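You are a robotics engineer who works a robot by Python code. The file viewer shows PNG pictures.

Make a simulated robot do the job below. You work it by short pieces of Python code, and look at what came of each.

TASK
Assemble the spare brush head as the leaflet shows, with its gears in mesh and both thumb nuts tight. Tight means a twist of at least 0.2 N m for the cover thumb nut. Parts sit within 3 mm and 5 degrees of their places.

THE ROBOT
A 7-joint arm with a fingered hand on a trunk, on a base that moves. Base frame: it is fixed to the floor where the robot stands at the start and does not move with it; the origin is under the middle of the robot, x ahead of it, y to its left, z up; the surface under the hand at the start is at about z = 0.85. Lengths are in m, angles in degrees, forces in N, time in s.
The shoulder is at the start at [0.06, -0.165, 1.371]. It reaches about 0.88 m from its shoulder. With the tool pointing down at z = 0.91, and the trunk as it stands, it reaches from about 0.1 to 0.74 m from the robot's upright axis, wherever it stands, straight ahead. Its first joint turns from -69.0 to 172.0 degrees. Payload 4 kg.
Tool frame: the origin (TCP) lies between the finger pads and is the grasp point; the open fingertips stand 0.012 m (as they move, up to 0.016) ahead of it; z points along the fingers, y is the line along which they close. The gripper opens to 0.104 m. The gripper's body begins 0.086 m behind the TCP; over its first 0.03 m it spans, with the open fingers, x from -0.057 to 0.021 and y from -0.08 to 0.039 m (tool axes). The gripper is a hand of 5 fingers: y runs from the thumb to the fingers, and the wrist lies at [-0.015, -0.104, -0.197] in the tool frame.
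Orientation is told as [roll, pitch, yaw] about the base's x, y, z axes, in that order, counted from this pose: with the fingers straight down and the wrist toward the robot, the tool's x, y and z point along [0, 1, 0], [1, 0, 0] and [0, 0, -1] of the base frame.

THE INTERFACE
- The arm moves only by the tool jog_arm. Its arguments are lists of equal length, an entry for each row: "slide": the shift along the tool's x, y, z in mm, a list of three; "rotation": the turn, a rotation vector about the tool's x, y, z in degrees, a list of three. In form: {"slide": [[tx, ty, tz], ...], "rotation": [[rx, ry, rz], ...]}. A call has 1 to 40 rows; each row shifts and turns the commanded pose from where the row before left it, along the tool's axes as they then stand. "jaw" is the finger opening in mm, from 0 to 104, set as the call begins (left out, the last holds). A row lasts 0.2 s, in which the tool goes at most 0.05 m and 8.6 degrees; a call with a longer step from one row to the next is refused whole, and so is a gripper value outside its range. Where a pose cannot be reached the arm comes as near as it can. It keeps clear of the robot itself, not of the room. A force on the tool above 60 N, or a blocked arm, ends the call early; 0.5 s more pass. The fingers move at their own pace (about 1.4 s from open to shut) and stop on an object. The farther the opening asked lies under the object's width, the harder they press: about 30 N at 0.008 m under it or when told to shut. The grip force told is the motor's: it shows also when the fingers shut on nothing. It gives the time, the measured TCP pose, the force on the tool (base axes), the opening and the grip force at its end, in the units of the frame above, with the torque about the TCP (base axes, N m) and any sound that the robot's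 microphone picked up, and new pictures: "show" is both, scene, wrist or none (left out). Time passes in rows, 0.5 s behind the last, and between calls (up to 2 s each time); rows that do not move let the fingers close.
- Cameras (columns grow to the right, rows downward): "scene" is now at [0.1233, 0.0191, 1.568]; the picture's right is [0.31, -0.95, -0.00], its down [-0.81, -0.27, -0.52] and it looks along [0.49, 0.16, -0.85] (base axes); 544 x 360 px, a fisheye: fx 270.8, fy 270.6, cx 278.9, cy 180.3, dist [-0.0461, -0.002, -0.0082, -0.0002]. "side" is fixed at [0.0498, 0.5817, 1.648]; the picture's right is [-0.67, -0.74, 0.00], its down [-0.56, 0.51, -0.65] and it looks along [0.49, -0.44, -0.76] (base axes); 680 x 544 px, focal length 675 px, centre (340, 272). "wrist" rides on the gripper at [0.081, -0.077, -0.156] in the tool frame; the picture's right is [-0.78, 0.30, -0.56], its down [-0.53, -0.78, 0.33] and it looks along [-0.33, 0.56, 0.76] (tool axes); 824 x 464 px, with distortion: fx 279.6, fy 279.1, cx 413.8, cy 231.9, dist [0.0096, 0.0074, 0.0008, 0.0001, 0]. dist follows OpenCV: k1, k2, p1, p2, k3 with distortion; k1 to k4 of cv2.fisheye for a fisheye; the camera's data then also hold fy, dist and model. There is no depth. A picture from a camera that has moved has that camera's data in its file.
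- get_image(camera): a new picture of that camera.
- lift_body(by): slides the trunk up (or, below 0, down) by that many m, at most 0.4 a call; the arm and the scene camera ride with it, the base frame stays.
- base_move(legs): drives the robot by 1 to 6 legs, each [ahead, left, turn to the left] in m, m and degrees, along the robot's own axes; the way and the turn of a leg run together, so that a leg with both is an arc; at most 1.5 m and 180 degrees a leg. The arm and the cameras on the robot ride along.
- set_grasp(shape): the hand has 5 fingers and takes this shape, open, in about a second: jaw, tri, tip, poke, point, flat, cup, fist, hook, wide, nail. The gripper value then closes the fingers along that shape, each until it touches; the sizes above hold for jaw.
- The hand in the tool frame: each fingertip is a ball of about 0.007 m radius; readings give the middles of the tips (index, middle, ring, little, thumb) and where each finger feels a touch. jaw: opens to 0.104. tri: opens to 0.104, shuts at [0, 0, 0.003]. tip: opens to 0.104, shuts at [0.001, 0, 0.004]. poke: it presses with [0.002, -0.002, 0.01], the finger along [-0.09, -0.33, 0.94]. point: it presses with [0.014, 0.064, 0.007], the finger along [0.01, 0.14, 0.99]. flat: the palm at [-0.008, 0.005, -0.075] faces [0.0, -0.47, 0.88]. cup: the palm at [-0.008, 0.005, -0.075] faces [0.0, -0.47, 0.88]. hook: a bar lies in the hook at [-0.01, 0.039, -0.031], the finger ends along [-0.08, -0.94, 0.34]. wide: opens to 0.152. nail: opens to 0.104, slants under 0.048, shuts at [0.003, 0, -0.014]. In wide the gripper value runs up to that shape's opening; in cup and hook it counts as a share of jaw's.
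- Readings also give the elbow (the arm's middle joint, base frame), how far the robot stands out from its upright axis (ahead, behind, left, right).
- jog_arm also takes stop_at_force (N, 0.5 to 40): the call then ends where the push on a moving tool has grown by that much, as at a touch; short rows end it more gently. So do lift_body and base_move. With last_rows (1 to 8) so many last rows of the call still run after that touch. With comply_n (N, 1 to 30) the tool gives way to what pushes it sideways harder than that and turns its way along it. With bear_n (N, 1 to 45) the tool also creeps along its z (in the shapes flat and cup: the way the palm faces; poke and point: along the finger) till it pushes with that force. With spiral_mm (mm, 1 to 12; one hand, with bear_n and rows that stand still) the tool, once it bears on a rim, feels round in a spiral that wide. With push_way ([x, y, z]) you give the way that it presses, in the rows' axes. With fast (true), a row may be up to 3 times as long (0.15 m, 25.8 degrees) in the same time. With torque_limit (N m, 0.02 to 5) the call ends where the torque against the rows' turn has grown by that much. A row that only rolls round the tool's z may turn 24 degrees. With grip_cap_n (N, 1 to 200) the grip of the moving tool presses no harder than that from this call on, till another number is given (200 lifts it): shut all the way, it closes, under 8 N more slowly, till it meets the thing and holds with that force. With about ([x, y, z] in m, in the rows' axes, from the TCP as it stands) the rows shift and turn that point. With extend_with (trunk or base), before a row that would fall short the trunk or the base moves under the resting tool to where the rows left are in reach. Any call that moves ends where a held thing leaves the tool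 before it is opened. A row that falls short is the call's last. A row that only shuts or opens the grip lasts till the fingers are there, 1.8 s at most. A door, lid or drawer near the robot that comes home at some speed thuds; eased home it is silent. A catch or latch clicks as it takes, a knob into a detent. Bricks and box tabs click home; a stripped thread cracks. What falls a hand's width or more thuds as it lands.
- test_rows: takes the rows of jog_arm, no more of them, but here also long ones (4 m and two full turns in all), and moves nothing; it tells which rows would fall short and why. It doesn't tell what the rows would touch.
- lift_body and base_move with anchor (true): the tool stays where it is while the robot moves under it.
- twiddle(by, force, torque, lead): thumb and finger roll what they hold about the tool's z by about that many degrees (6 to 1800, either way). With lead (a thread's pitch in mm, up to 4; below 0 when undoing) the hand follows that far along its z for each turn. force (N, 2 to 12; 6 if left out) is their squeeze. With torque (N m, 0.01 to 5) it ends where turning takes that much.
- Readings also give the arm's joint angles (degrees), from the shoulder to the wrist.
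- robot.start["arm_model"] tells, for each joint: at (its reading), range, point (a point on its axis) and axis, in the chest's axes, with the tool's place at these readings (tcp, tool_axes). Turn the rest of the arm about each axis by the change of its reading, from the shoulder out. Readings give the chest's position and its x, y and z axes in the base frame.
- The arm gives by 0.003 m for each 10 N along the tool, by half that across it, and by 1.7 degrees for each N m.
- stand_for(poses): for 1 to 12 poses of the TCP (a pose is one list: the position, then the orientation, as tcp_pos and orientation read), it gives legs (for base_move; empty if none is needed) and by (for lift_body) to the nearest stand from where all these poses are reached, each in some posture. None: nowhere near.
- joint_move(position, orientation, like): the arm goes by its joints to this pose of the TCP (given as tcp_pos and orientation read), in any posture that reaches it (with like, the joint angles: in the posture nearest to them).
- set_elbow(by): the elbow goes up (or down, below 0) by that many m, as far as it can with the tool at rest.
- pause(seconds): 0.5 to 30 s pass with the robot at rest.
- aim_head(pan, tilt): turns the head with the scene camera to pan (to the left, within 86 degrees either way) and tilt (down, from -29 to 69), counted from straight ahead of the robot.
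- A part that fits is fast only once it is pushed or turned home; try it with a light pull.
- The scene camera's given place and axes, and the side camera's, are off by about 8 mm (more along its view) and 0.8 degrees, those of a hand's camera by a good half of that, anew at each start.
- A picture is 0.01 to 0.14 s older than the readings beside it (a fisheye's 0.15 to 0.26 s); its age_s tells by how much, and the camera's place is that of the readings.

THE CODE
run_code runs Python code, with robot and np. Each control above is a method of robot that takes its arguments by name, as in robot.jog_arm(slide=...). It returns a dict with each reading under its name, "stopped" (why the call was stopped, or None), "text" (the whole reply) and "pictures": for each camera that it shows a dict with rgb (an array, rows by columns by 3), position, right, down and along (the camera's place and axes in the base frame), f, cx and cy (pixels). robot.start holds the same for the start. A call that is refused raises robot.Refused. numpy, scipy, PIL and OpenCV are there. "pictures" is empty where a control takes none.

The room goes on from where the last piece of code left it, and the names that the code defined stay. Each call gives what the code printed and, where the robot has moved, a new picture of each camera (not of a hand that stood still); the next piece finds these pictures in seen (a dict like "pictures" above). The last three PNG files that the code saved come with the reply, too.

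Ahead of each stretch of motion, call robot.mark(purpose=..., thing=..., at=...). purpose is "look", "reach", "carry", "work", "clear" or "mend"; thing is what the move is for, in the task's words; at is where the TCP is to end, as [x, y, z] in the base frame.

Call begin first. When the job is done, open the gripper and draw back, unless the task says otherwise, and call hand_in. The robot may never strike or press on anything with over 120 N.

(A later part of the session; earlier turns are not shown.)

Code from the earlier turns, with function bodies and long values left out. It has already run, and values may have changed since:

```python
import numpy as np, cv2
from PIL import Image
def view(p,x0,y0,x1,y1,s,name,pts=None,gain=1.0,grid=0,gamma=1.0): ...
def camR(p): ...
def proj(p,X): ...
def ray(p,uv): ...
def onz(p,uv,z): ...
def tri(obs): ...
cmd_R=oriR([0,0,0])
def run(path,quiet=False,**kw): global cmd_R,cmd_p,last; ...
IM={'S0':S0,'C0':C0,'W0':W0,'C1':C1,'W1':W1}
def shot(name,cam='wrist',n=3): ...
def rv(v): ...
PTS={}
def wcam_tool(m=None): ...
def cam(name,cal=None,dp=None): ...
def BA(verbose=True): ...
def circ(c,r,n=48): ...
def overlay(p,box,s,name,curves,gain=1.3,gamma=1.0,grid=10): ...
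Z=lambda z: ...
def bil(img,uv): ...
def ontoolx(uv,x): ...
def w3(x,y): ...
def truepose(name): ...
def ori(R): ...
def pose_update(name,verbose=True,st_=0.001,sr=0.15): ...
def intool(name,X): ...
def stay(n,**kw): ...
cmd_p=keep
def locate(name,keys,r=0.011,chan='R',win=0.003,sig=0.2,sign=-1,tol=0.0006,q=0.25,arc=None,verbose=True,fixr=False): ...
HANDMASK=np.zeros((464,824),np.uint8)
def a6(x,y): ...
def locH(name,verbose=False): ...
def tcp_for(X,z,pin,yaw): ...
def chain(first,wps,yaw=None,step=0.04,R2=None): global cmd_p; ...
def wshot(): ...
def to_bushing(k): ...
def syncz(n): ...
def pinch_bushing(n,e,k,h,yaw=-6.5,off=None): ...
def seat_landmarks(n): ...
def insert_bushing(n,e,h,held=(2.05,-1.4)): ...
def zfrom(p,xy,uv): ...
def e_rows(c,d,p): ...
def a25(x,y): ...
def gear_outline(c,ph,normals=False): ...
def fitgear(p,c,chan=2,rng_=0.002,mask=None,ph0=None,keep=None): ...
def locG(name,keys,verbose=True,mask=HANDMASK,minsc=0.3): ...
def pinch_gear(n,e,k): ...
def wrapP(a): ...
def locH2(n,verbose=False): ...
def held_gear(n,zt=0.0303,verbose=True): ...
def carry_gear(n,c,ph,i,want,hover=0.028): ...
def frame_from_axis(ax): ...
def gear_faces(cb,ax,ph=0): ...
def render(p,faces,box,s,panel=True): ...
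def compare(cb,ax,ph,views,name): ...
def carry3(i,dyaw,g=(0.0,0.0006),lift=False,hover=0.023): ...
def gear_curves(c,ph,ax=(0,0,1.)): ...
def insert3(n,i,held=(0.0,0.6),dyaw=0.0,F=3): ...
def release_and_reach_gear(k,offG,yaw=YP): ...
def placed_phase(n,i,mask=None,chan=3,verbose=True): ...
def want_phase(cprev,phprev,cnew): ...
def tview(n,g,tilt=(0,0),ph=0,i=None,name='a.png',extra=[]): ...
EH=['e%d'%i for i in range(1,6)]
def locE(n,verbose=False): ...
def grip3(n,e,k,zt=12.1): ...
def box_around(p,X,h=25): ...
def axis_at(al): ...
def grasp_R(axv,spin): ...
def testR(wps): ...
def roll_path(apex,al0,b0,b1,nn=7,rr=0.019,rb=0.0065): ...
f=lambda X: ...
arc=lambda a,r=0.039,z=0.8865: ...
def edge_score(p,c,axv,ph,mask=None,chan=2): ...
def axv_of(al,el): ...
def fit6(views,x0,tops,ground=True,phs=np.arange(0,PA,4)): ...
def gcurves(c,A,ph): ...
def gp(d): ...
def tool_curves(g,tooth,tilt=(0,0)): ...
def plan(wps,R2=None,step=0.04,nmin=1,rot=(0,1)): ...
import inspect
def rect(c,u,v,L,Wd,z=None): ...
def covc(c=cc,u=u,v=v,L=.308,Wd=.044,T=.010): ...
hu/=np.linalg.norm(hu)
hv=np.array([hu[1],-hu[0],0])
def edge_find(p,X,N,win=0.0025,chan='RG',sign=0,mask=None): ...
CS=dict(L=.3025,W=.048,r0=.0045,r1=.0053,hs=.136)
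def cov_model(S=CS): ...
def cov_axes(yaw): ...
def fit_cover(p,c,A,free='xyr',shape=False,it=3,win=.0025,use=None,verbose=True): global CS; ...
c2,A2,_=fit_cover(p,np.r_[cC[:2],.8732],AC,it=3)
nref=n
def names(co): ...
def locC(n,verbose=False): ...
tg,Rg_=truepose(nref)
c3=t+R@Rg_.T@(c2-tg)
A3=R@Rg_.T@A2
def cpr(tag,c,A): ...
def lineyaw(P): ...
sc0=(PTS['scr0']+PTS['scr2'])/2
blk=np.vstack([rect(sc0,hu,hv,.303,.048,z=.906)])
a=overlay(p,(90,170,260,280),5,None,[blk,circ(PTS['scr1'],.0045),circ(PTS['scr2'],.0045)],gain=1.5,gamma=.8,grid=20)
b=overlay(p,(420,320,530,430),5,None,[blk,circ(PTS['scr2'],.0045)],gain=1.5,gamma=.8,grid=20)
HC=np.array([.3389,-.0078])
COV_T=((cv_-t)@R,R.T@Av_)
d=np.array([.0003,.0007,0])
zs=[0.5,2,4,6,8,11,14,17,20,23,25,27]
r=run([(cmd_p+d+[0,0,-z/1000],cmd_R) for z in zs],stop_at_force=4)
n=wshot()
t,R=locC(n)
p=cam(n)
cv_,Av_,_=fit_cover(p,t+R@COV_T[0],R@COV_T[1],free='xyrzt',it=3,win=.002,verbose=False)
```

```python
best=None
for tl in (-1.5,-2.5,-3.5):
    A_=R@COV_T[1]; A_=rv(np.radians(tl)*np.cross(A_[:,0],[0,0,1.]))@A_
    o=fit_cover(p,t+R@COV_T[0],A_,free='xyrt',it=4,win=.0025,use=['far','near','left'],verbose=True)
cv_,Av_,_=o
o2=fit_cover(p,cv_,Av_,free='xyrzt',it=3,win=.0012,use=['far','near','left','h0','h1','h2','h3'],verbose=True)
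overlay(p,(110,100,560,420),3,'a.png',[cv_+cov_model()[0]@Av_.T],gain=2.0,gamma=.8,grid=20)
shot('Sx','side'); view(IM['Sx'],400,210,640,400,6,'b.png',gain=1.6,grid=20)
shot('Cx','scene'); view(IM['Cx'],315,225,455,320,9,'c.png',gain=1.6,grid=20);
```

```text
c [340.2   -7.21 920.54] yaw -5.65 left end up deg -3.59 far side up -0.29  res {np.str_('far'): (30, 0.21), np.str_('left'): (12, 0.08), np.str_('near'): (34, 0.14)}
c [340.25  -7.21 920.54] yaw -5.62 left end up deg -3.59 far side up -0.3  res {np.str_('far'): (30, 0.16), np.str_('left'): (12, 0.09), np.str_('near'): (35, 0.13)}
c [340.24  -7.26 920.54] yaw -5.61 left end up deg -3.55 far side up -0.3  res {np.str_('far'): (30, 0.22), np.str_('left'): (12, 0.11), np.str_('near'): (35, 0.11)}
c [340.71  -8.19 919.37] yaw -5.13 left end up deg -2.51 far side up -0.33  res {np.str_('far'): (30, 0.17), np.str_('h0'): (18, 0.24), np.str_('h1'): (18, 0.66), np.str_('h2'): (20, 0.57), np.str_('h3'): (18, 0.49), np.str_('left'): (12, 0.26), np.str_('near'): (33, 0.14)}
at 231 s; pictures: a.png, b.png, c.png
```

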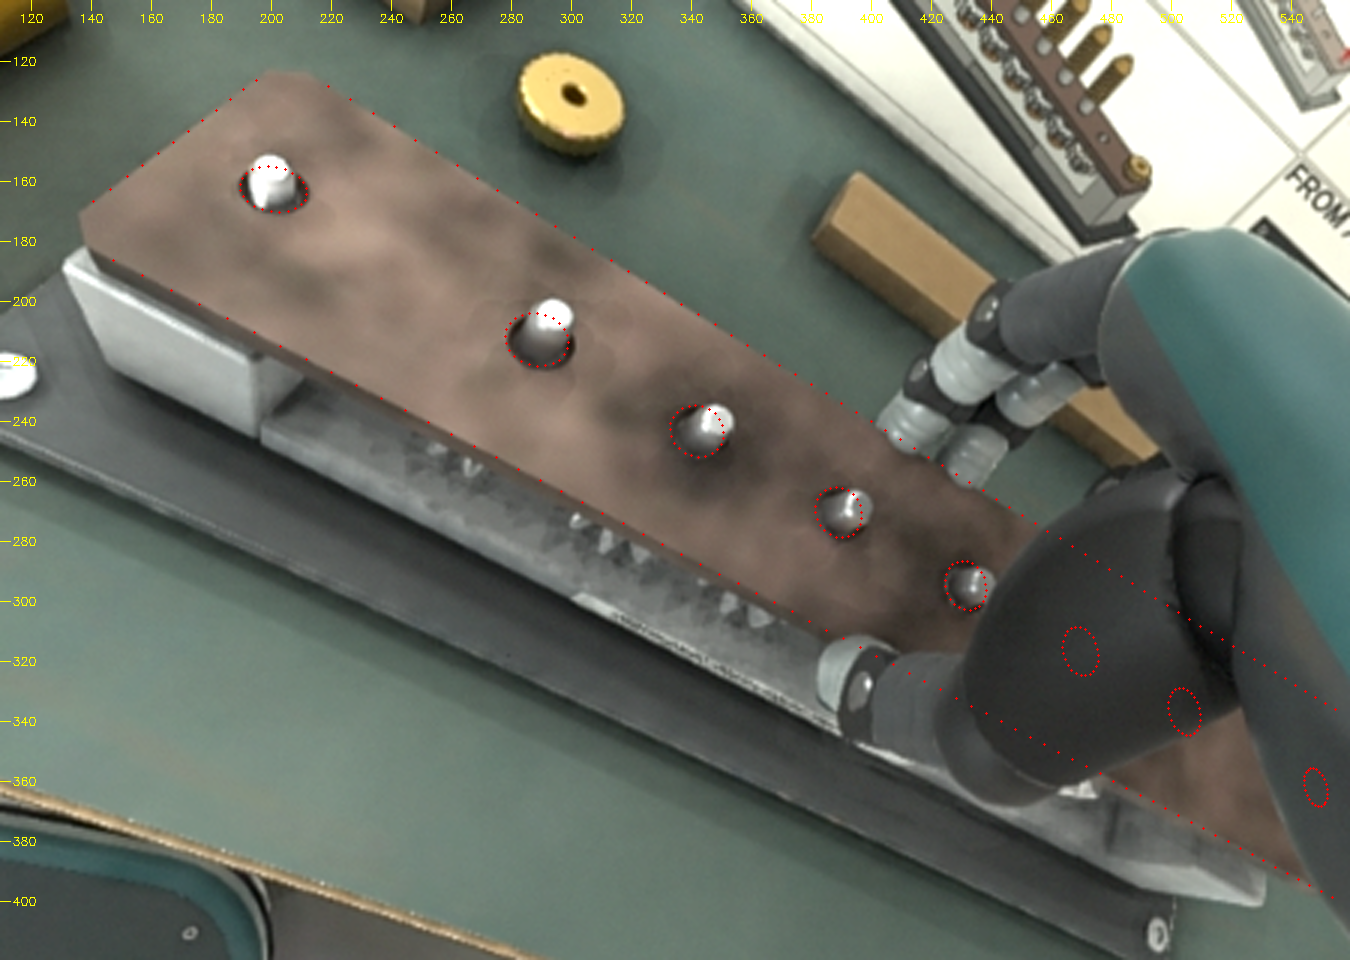

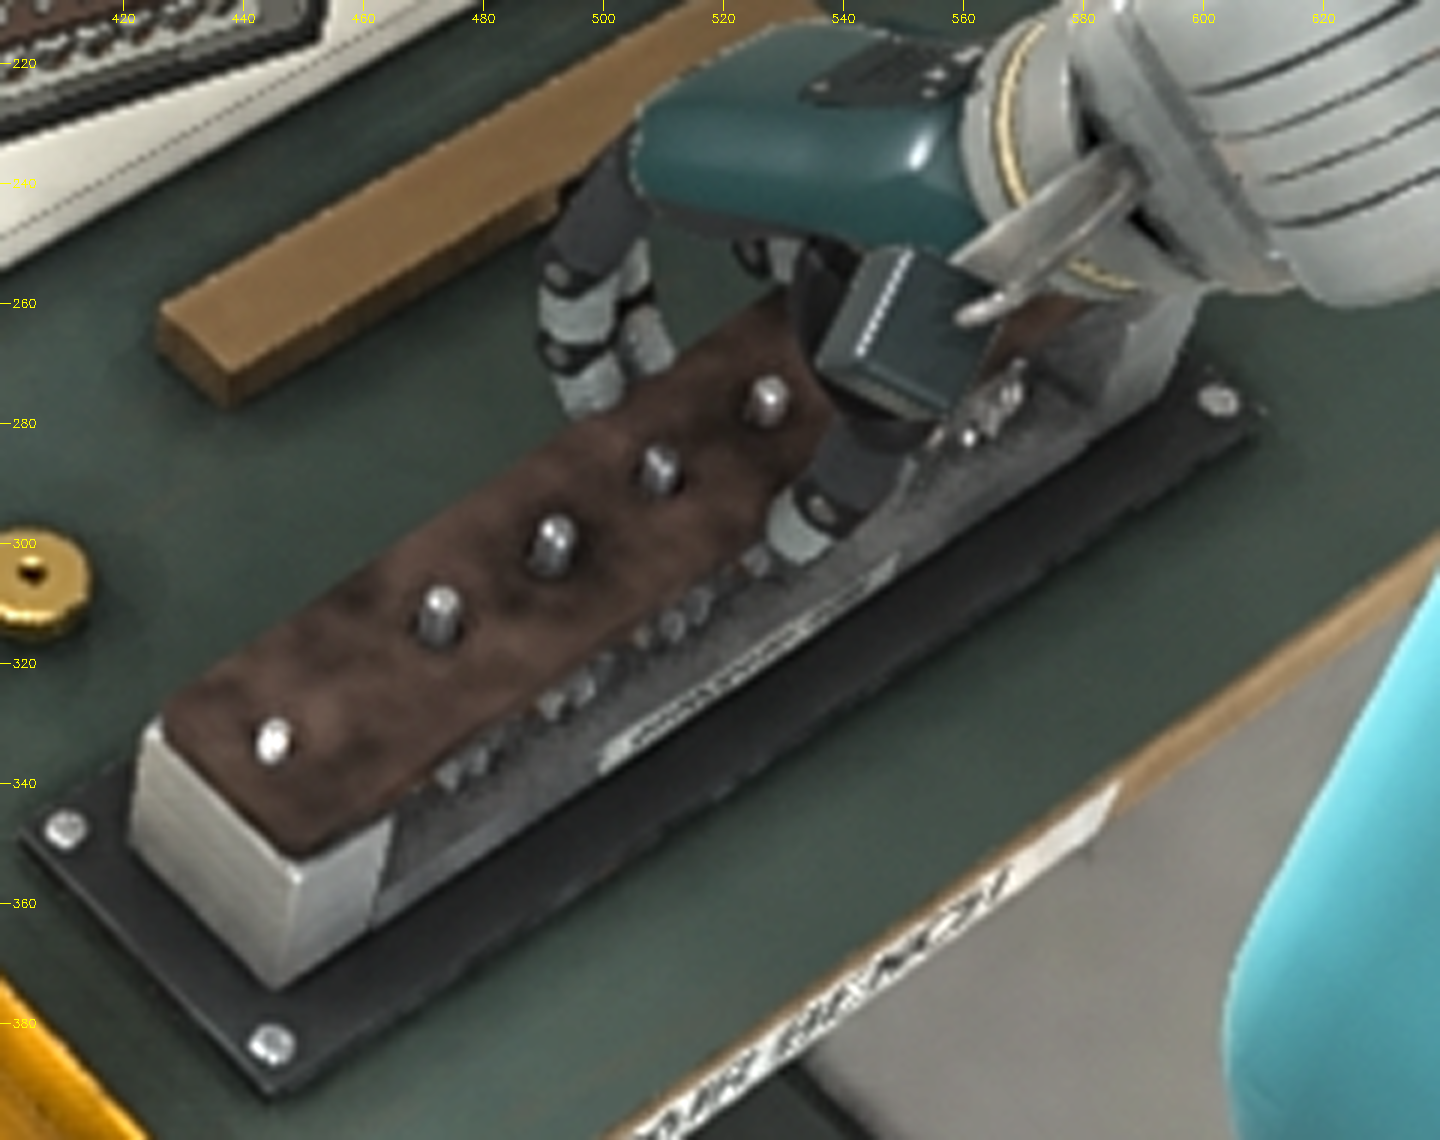

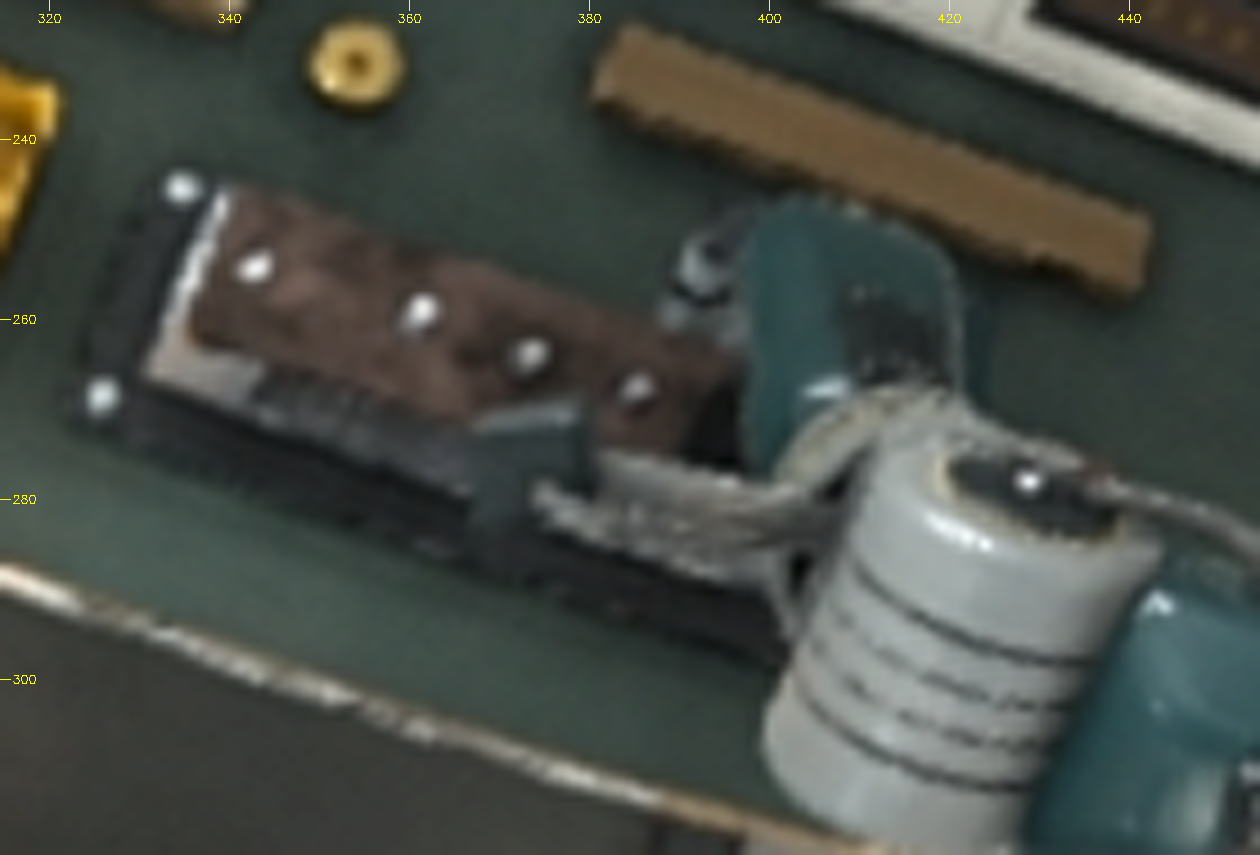

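```python
def hline(c,A,across,dz,s0=-.1515,s1=.1515,m=100): return c+np.linspace(s0,s1,m)[:,None]*A[:,0]+A[:,1]*across+A[:,2]*dz
AH=cov_axes(-5.83); cH=np.array([.3388,-.00785,.904])
ims=[]
for nm,(c_,A_) in [('W65',(truepose('W65')[0]+truepose('W65')[1]@COV_T[0],truepose('W65')[1]@COV_T[1])),(n,(cv_,Av_))]:
    q=cam(nm)
    if nm=='W65': c_,A_,_=fit_cover(q,c_,A_,it=3,win=.0012,verbose=True)
    ims.append(overlay(q,(460,345,560,420),12,None,[hline(c_,A_,-.02415,0),hline(c_,A_,-.02415,-.008),hline(cH,AH,-.025,0),np.array([cH-AH[:,0]*.1505+AH[:,1]*s for s in np.linspace(-.025,.025,20)])],gain=2.0,gamma=.8,grid=10))
Image.fromarray(ims[0]).save('a.png'); Image.fromarray(ims[1]).save('b.png')
overlay(cam(n),(110,140,230,250),10,'c.png',[hline(cv_,Av_,-.02415,0),hline(cv_,Av_,-.02415,-.008),hline(cH,AH,-.025,0),np.array([cH+AH[:,0]*.1505+AH[:,1]*s for s in np.linspace(-.025,.025,20)]),circ(cH+AH[:,0]*.1365+Z(.014),.002,16),circ(cv_+Av_[:,0]*.1365,.0046,24)],gain=1.6,gamma=.8,grid=10);
```

```text
c [338.78  -8.77 939.02] yaw -5.93 left end up deg 0.04 far side up -0.21  res {np.str_('far'): (30, 0.3), np.str_('h0'): (22, 0.46), np.str_('h1'): (24, 0.9), np.str_('h2'): (22, 0.57), np.str_('h3'): (24, 0.82), np.str_('h4'): (17, 1.17), np.str_('h7'): (10, 0.63), np.str_('left'): (12, 0.3), np.str_('near'): (42, 0.28), np.str_('right'): (2, 0.69)}
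at 231 s; pictures: a.png, b.png, c.png
```

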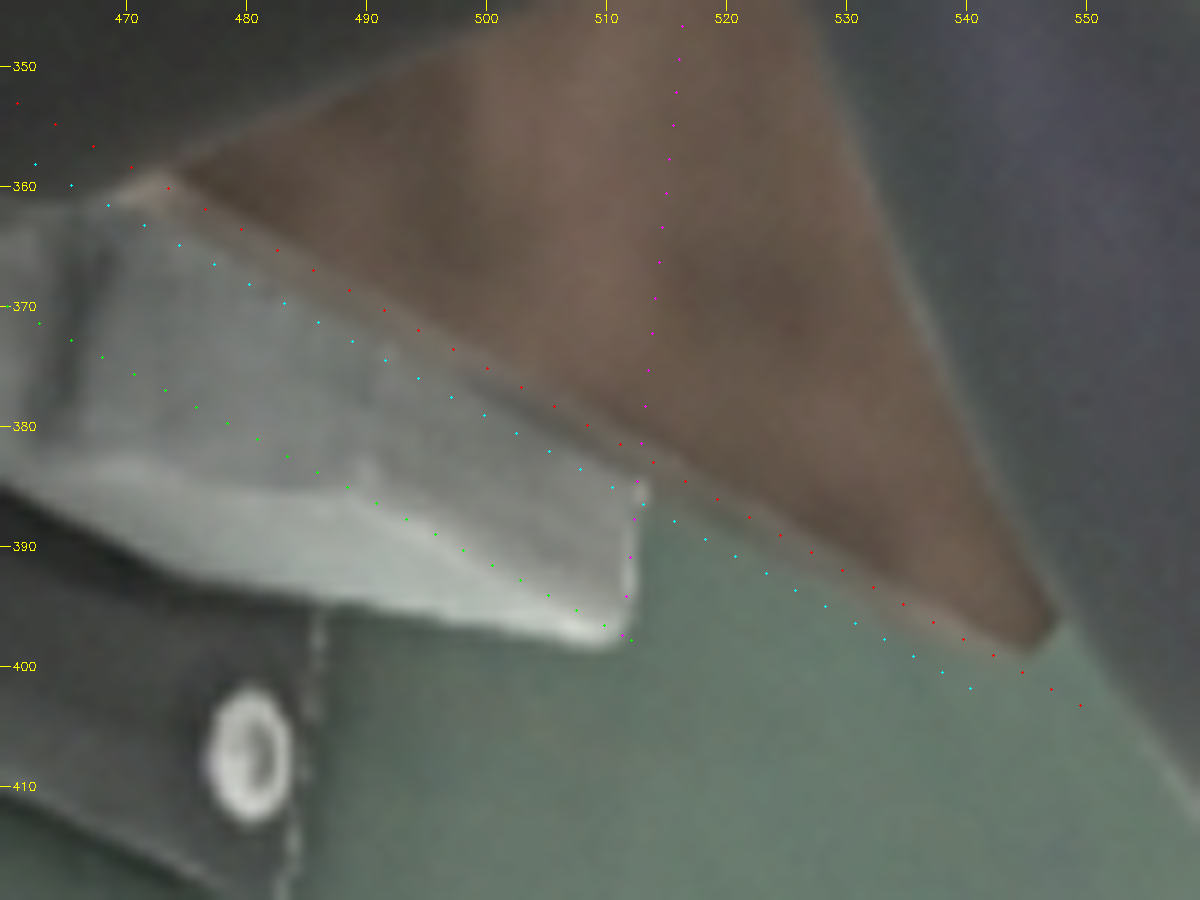

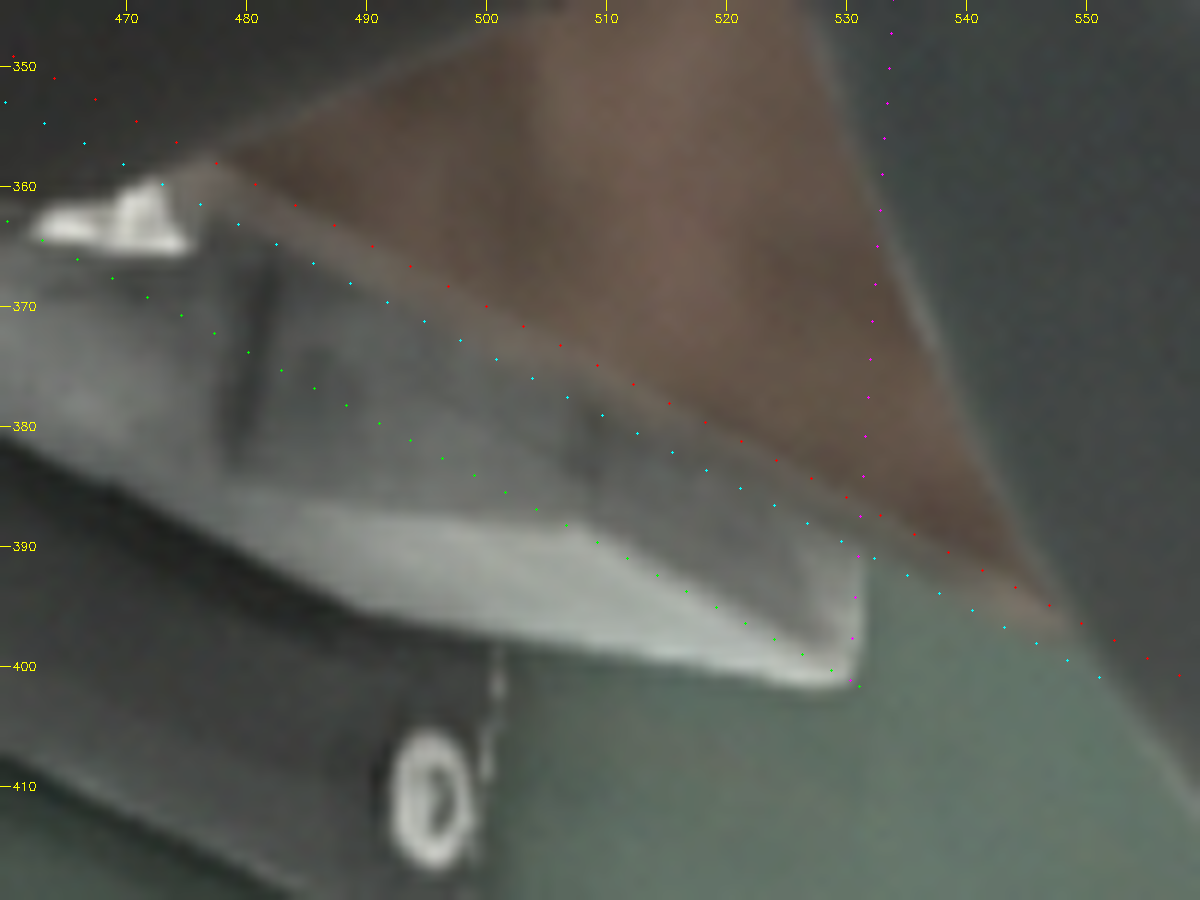

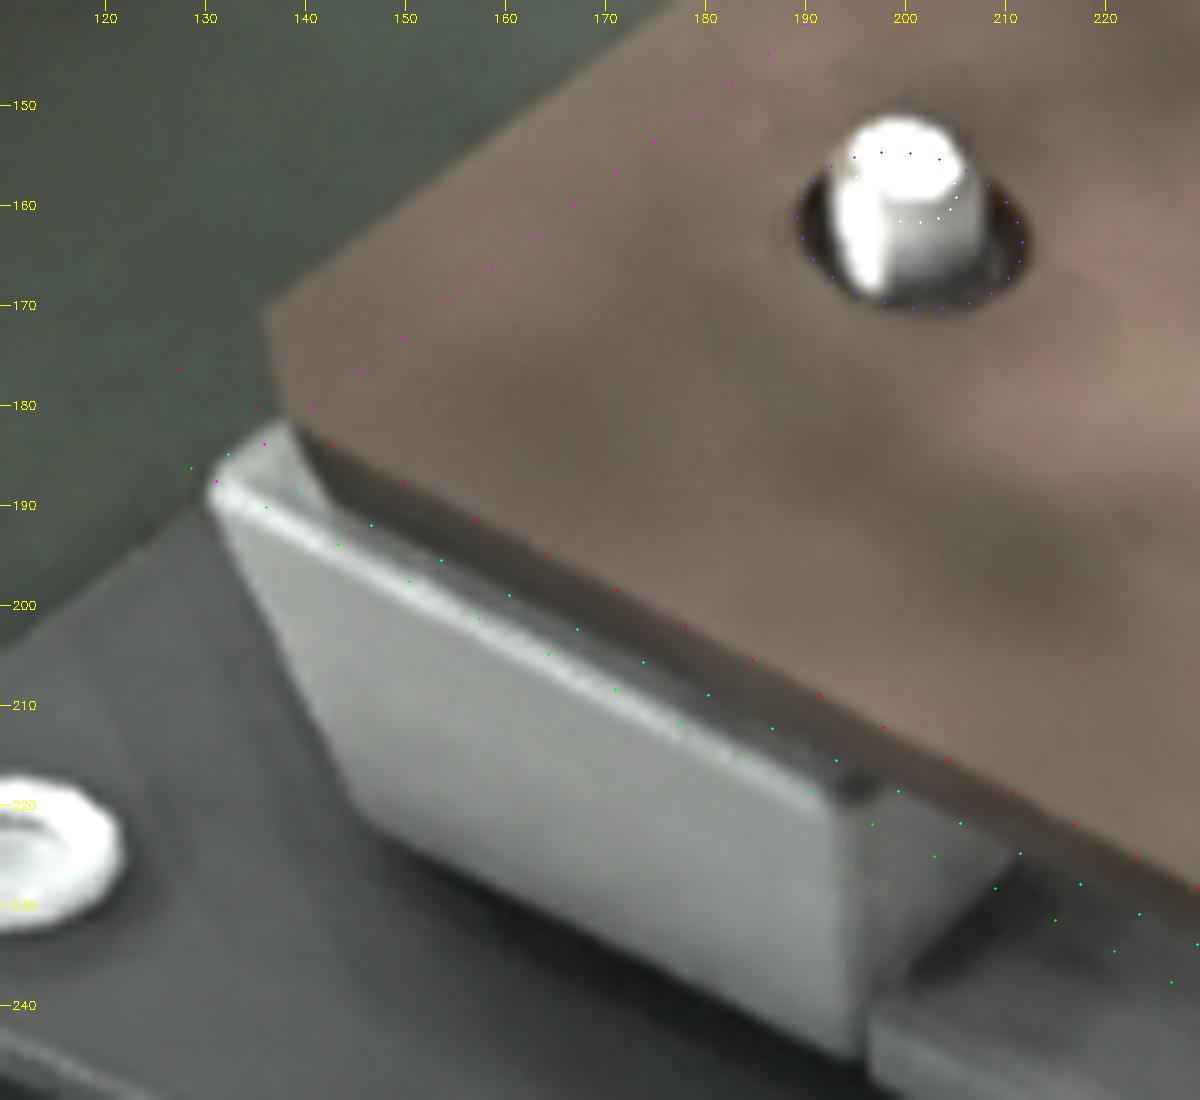

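```python
syncz(n); cmd_p[2]=0.9216
robot.mark(purpose='mend',thing='cover plate',at=[.3388,-.0078,.9125])
d=-AH[:,1]*.0012
r=run([(cmd_p+d+[0,0,-z/1000],cmd_R) for z in [0,0.5,2,4,6,8,9.5,10.5]],stop_at_force=9)
n=wshot(); t,R=locC(n); p=cam(n)
A_=cov_axes(-5.83)
cv_,Av_,_=fit_cover(p,t+R@COV_T[0],A_,free='xyrt',it=4,win=.003,use=['far','near','left'],verbose=True)
overlay(p,(110,100,560,420),3,'a.png',[cv_+cov_model()[0]@Av_.T],gain=2.0,gamma=.8,grid=20);
```

```text
stopped=None | clock=232.5 | tcp_pos=[0.338, -0.0064, 0.9129] | orientation=[0.2, 0.1, -5.7] | wrist_force=[-1.9, -2.1, -2.3] | torque=[-0.04, -0.06, -0.08] | gripper_width=0.0381 | finger_force=21.5
    {'touch': [[0.0094, 0.0242, 0.0041], [-0.0087, 0.0236, 0.0041], None, None, [0.0002, -0.0238, 0.003]], "joints allow a turn about the tool's z of": [90.0, -50.0]}
    read-cmd mm [-2.9  1.6  1.8]
W67 dp [ 0.02 -0.06  0.11] [0.8 0.4 0.1] res 0.4 true [338.8  -6.  913. ] [ 0.23  0.04 -5.59] true-cmd [-2.1  2.   1.9]
c [338.85  -7.45 912.16] yaw -5.94 left end up deg -0.15 far side up 0.0  res {np.str_('far'): (30, 0.31), np.str_('left'): (12, 0.22), np.str_('near'): (41, 0.4)}
at 233 s; pictures: scene, wrist, side, a.png
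```

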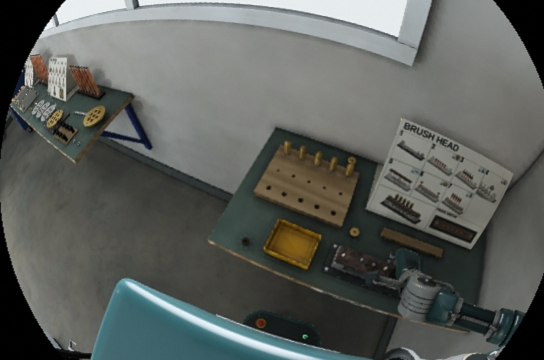

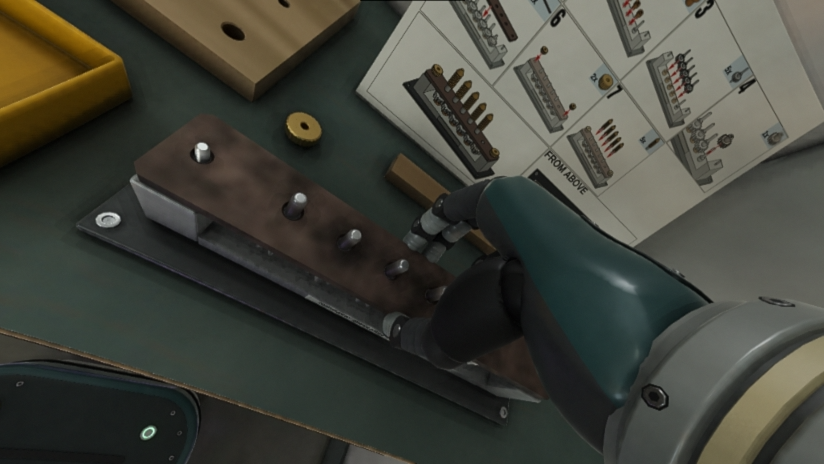

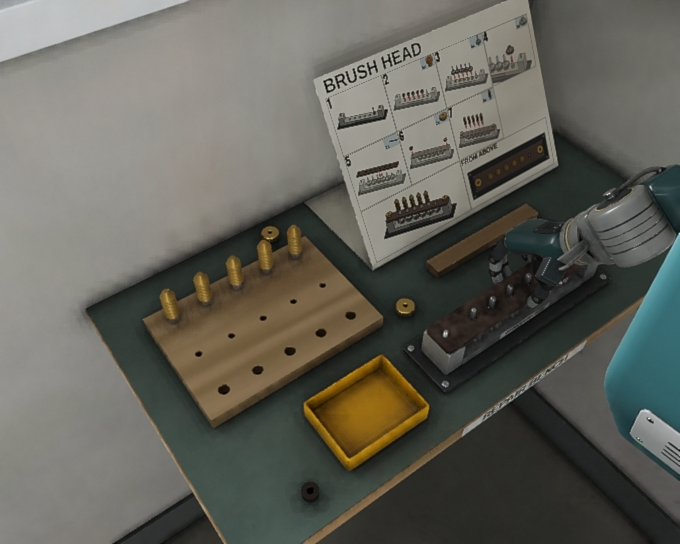

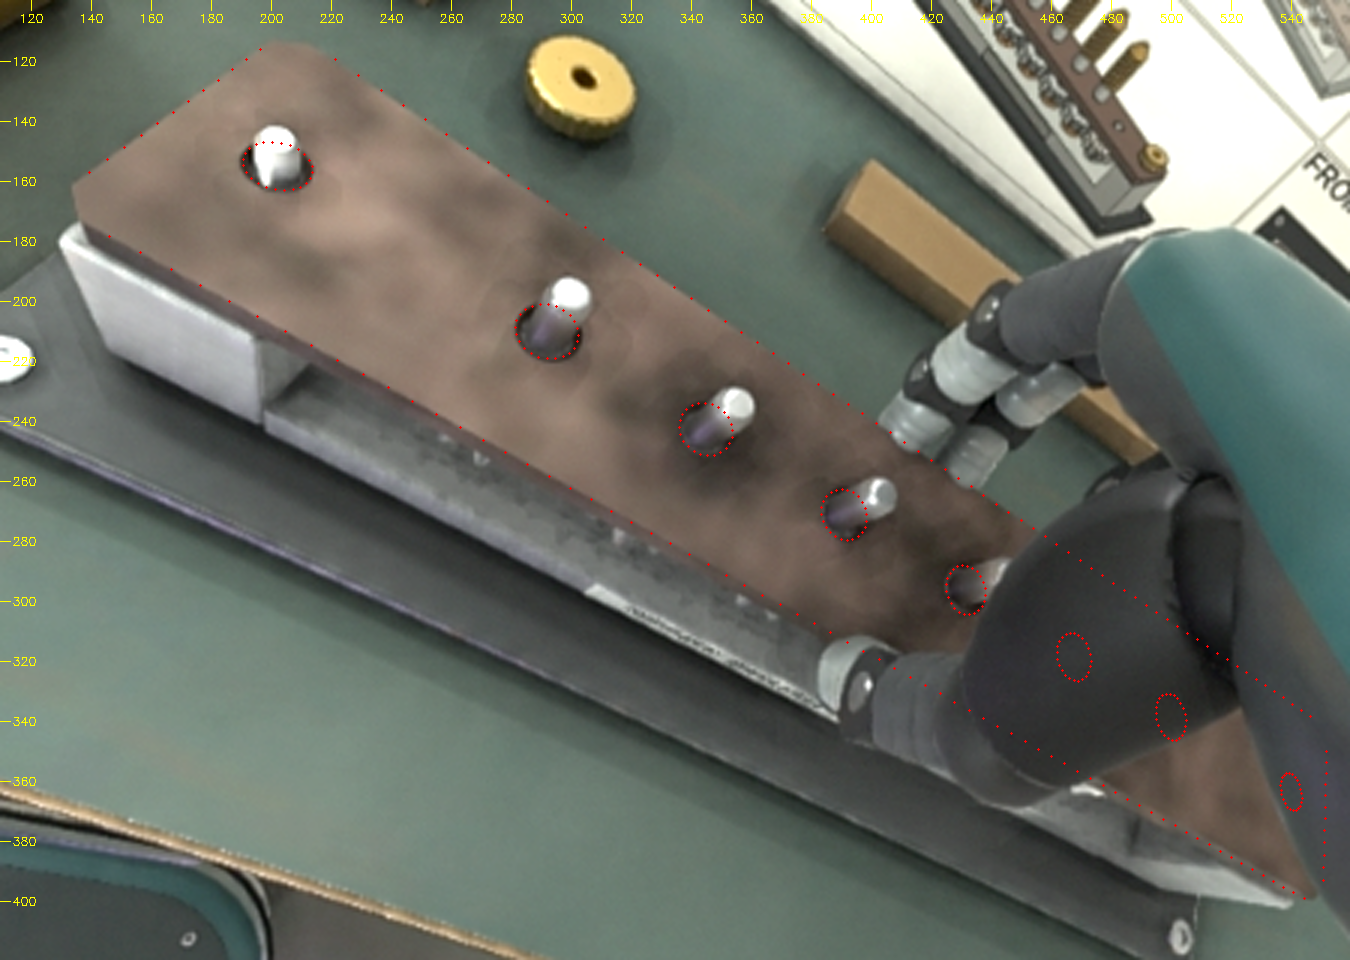

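```python
ims=[]
def nutc(c,H=.013): return [circ(c,.014),circ(c-Z(H),.014),circ(c,.003,24)]
for nm in ['W51','W52','W54','W67','W20','W24']:
    q=cam(nm); uu=proj(q,PTS['nutA']-Z(.006))[0]; print(nm,np.round(uu))
    x0=int(np.clip(uu[0]-40,0,824-80)); y0=int(np.clip(uu[1]-40,0,464-80))
    ims.append(overlay(q,(x0,y0,x0+80,y0+80),6,None,nutc(PTS['nutA']),gain=1.5,gamma=.8,grid=20))
Image.fromarray(np.vstack([np.hstack(ims[:3]),np.hstack(ims[3:])])).save('a.png')
ims=[]
for nm in IM:
    if nm[0]!='W': continue
    q=cam(nm); Xc=camR(q)@(PTS['nutB']-q['position']); uu=proj(q,PTS['nutB'])[0]
    if Xc[2]>.03 and 20<uu[0]<800 and 15<uu[1]<450 and np.hypot(Xc[0],Xc[1])/Xc[2]<1.7 and not HANDMASK[int(uu[1]),int(uu[0])]: print(nm,np.round(uu),round(np.linalg.norm(Xc),3),end='; ')
print(PTS['nutB'],PTS['br5'],PTS['boardBR'],PTS['leafBL'],PTS['leafTL'],PTS['baseBack'])
view(cam('W26'),250,60,560,330,4,'b.png',gain=1.5,grid=20); view(IM['S0'],200,150,420,330,6,'c.png',gain=1.3,grid=20);
```

```text
W51 [293. 366.]
W52 [319. 449.]
W54 [293. 455.]
W67 [302. 130.]
W20 [286.  70.]
W24 [411.  82.]
W0 [94. 45.] 0.533; W1 [273. 162.] 0.457; W2 [414. 149.] 0.418; W3 [435. 140.] 0.372; W4 [463. 110.] 0.342; W5 [466. 107.] 0.338; W6 [394.  29.] 0.47; W9 [497. 140.] 0.356; W10 [499. 137.] 0.355; W13 [526. 166.] 0.378; W14 [528. 165.] 0.376; W18 [554. 190.] 0.403; W23 [504.  62.] 0.54; W24 [512.  53.] 0.536; W25 [396.  42.] 0.535; W26 [431. 174.] 0.312; W27 [431. 176.] 0.312; W28 [368.  32.] 0.475; W33 [382.  21.] 0.466; W45 [252.  87.] 0.351; W46 [279.  79.] 0.266; W47 [308.  73.] 0.25; W48 [312.  32.] 0.282; W49 [273.  79.] 0.235; W50 [319.  63.] 0.275; W51 [401. 159.] 0.376; W52 [390. 140.] 0.307; W53 [410. 115.] 0.283; W54 [380. 126.] 0.297; [0.6986 0.1587 0.8641] [0.6225 0.1653 0.9392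] [0.6486 0.1258 0.8709] [0.5362 0.084  0.8531] [0.6855 0.067  1.1143] [0.7255 0.0652 0.8526]
at 233 s; pictures: a.png, b.png, c.png
```

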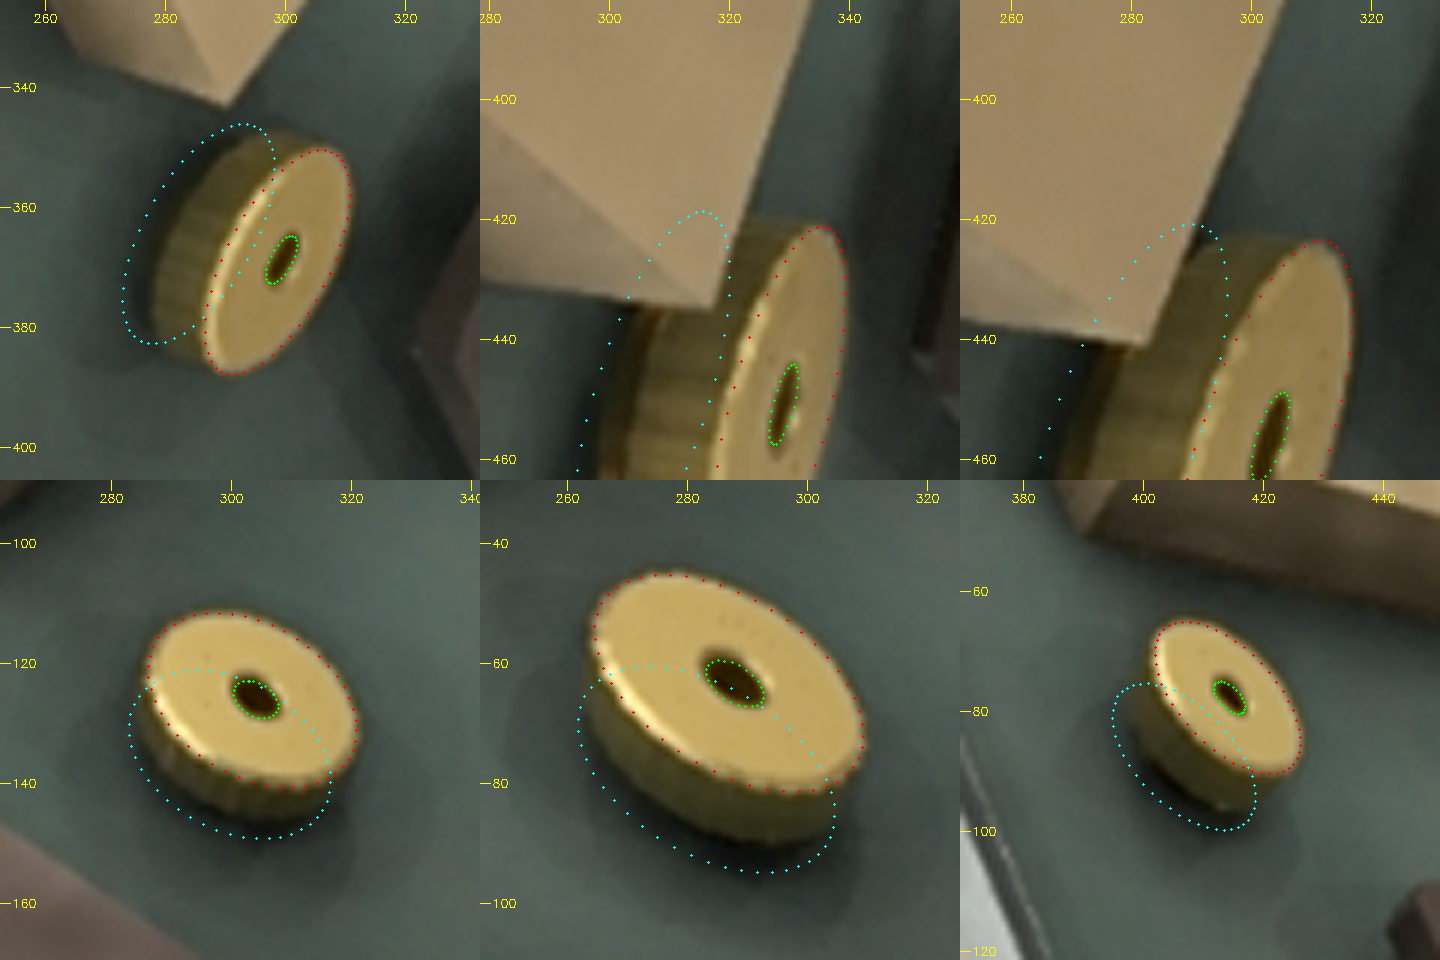

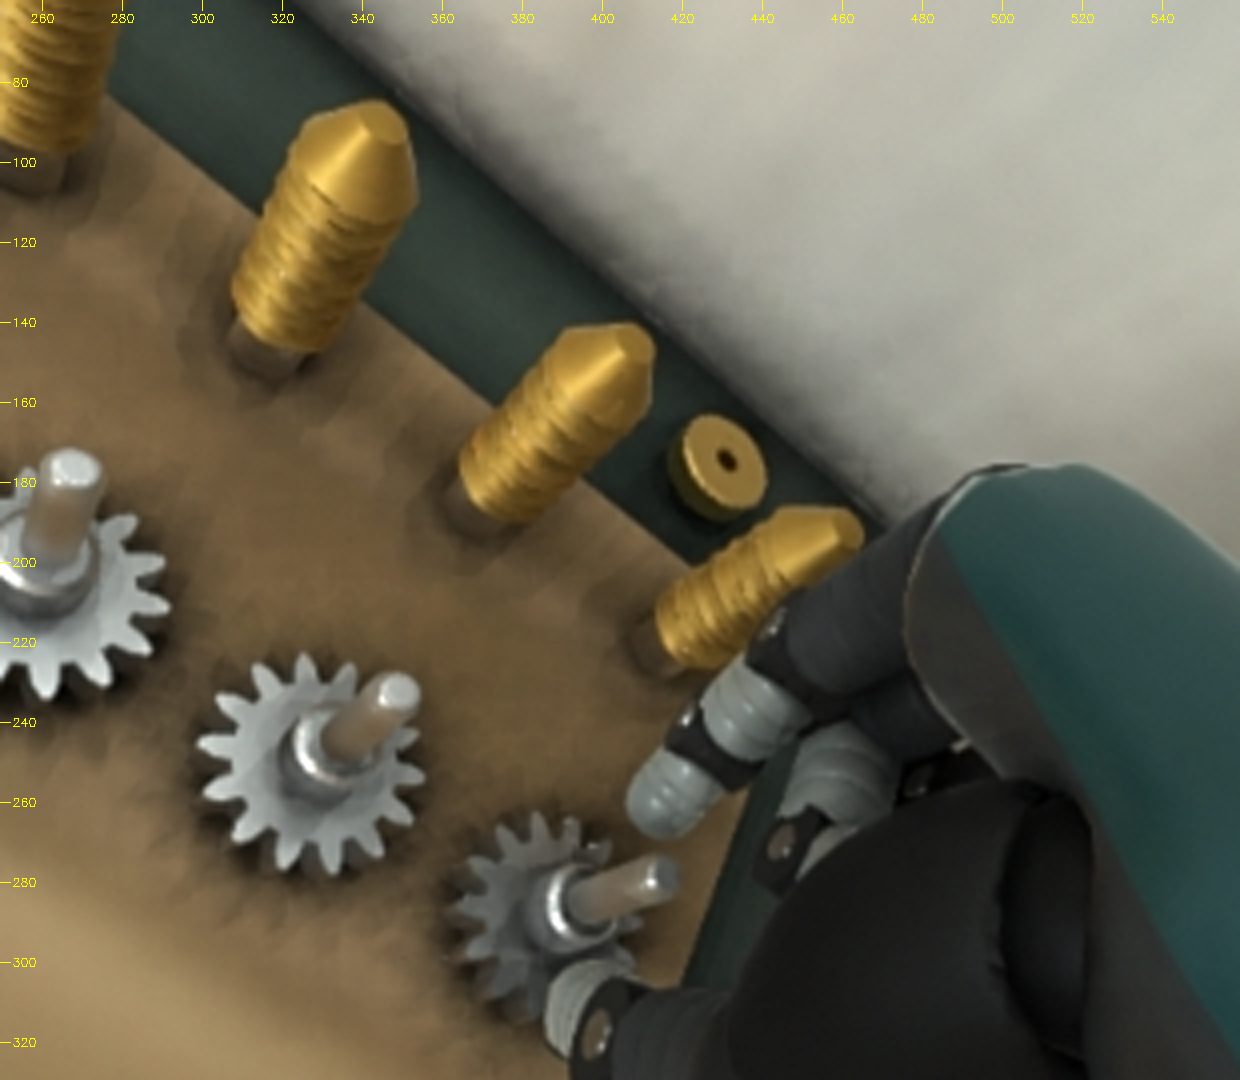

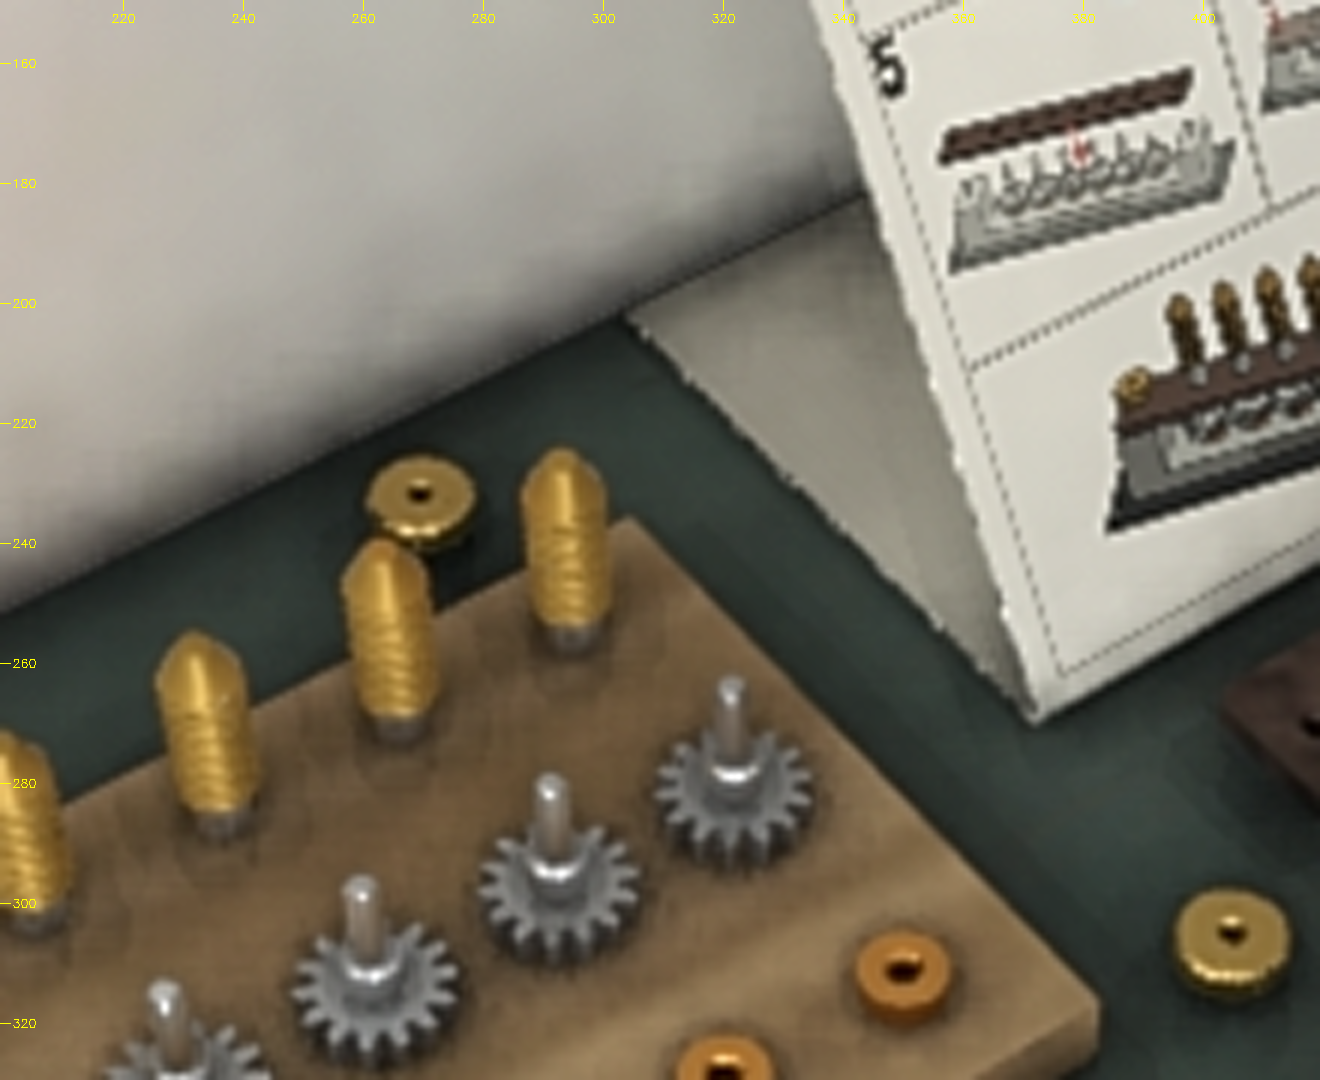

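```python
shot('S67','side',n=5); shot('C67','scene',n=3)
view(IM['S67'],470,200,620,320,9,'a.png',gain=1.7,gamma=.85,grid=10)
view(IM[n],370,160,560,380,5,'b.png',gain=2.2,gamma=.85,grid=10)
view(cam('W57'),0,0,824,464,2,'c.png',gain=1.3,grid=50);
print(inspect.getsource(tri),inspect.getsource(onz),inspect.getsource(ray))
```

```text
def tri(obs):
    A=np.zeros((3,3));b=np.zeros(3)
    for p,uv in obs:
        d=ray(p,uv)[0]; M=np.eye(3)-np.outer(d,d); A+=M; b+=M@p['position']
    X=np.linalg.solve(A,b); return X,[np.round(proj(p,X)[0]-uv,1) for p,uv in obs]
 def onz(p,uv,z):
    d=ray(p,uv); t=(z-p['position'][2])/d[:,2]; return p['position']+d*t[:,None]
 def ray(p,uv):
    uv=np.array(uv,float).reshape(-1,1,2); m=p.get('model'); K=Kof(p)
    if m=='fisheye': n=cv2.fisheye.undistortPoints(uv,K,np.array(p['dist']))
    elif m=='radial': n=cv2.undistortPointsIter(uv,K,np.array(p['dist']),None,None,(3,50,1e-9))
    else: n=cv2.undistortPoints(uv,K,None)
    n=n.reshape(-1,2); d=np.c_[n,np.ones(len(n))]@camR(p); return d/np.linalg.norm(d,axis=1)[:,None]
at 233 s; pictures: a.png, b.png, c.png
```

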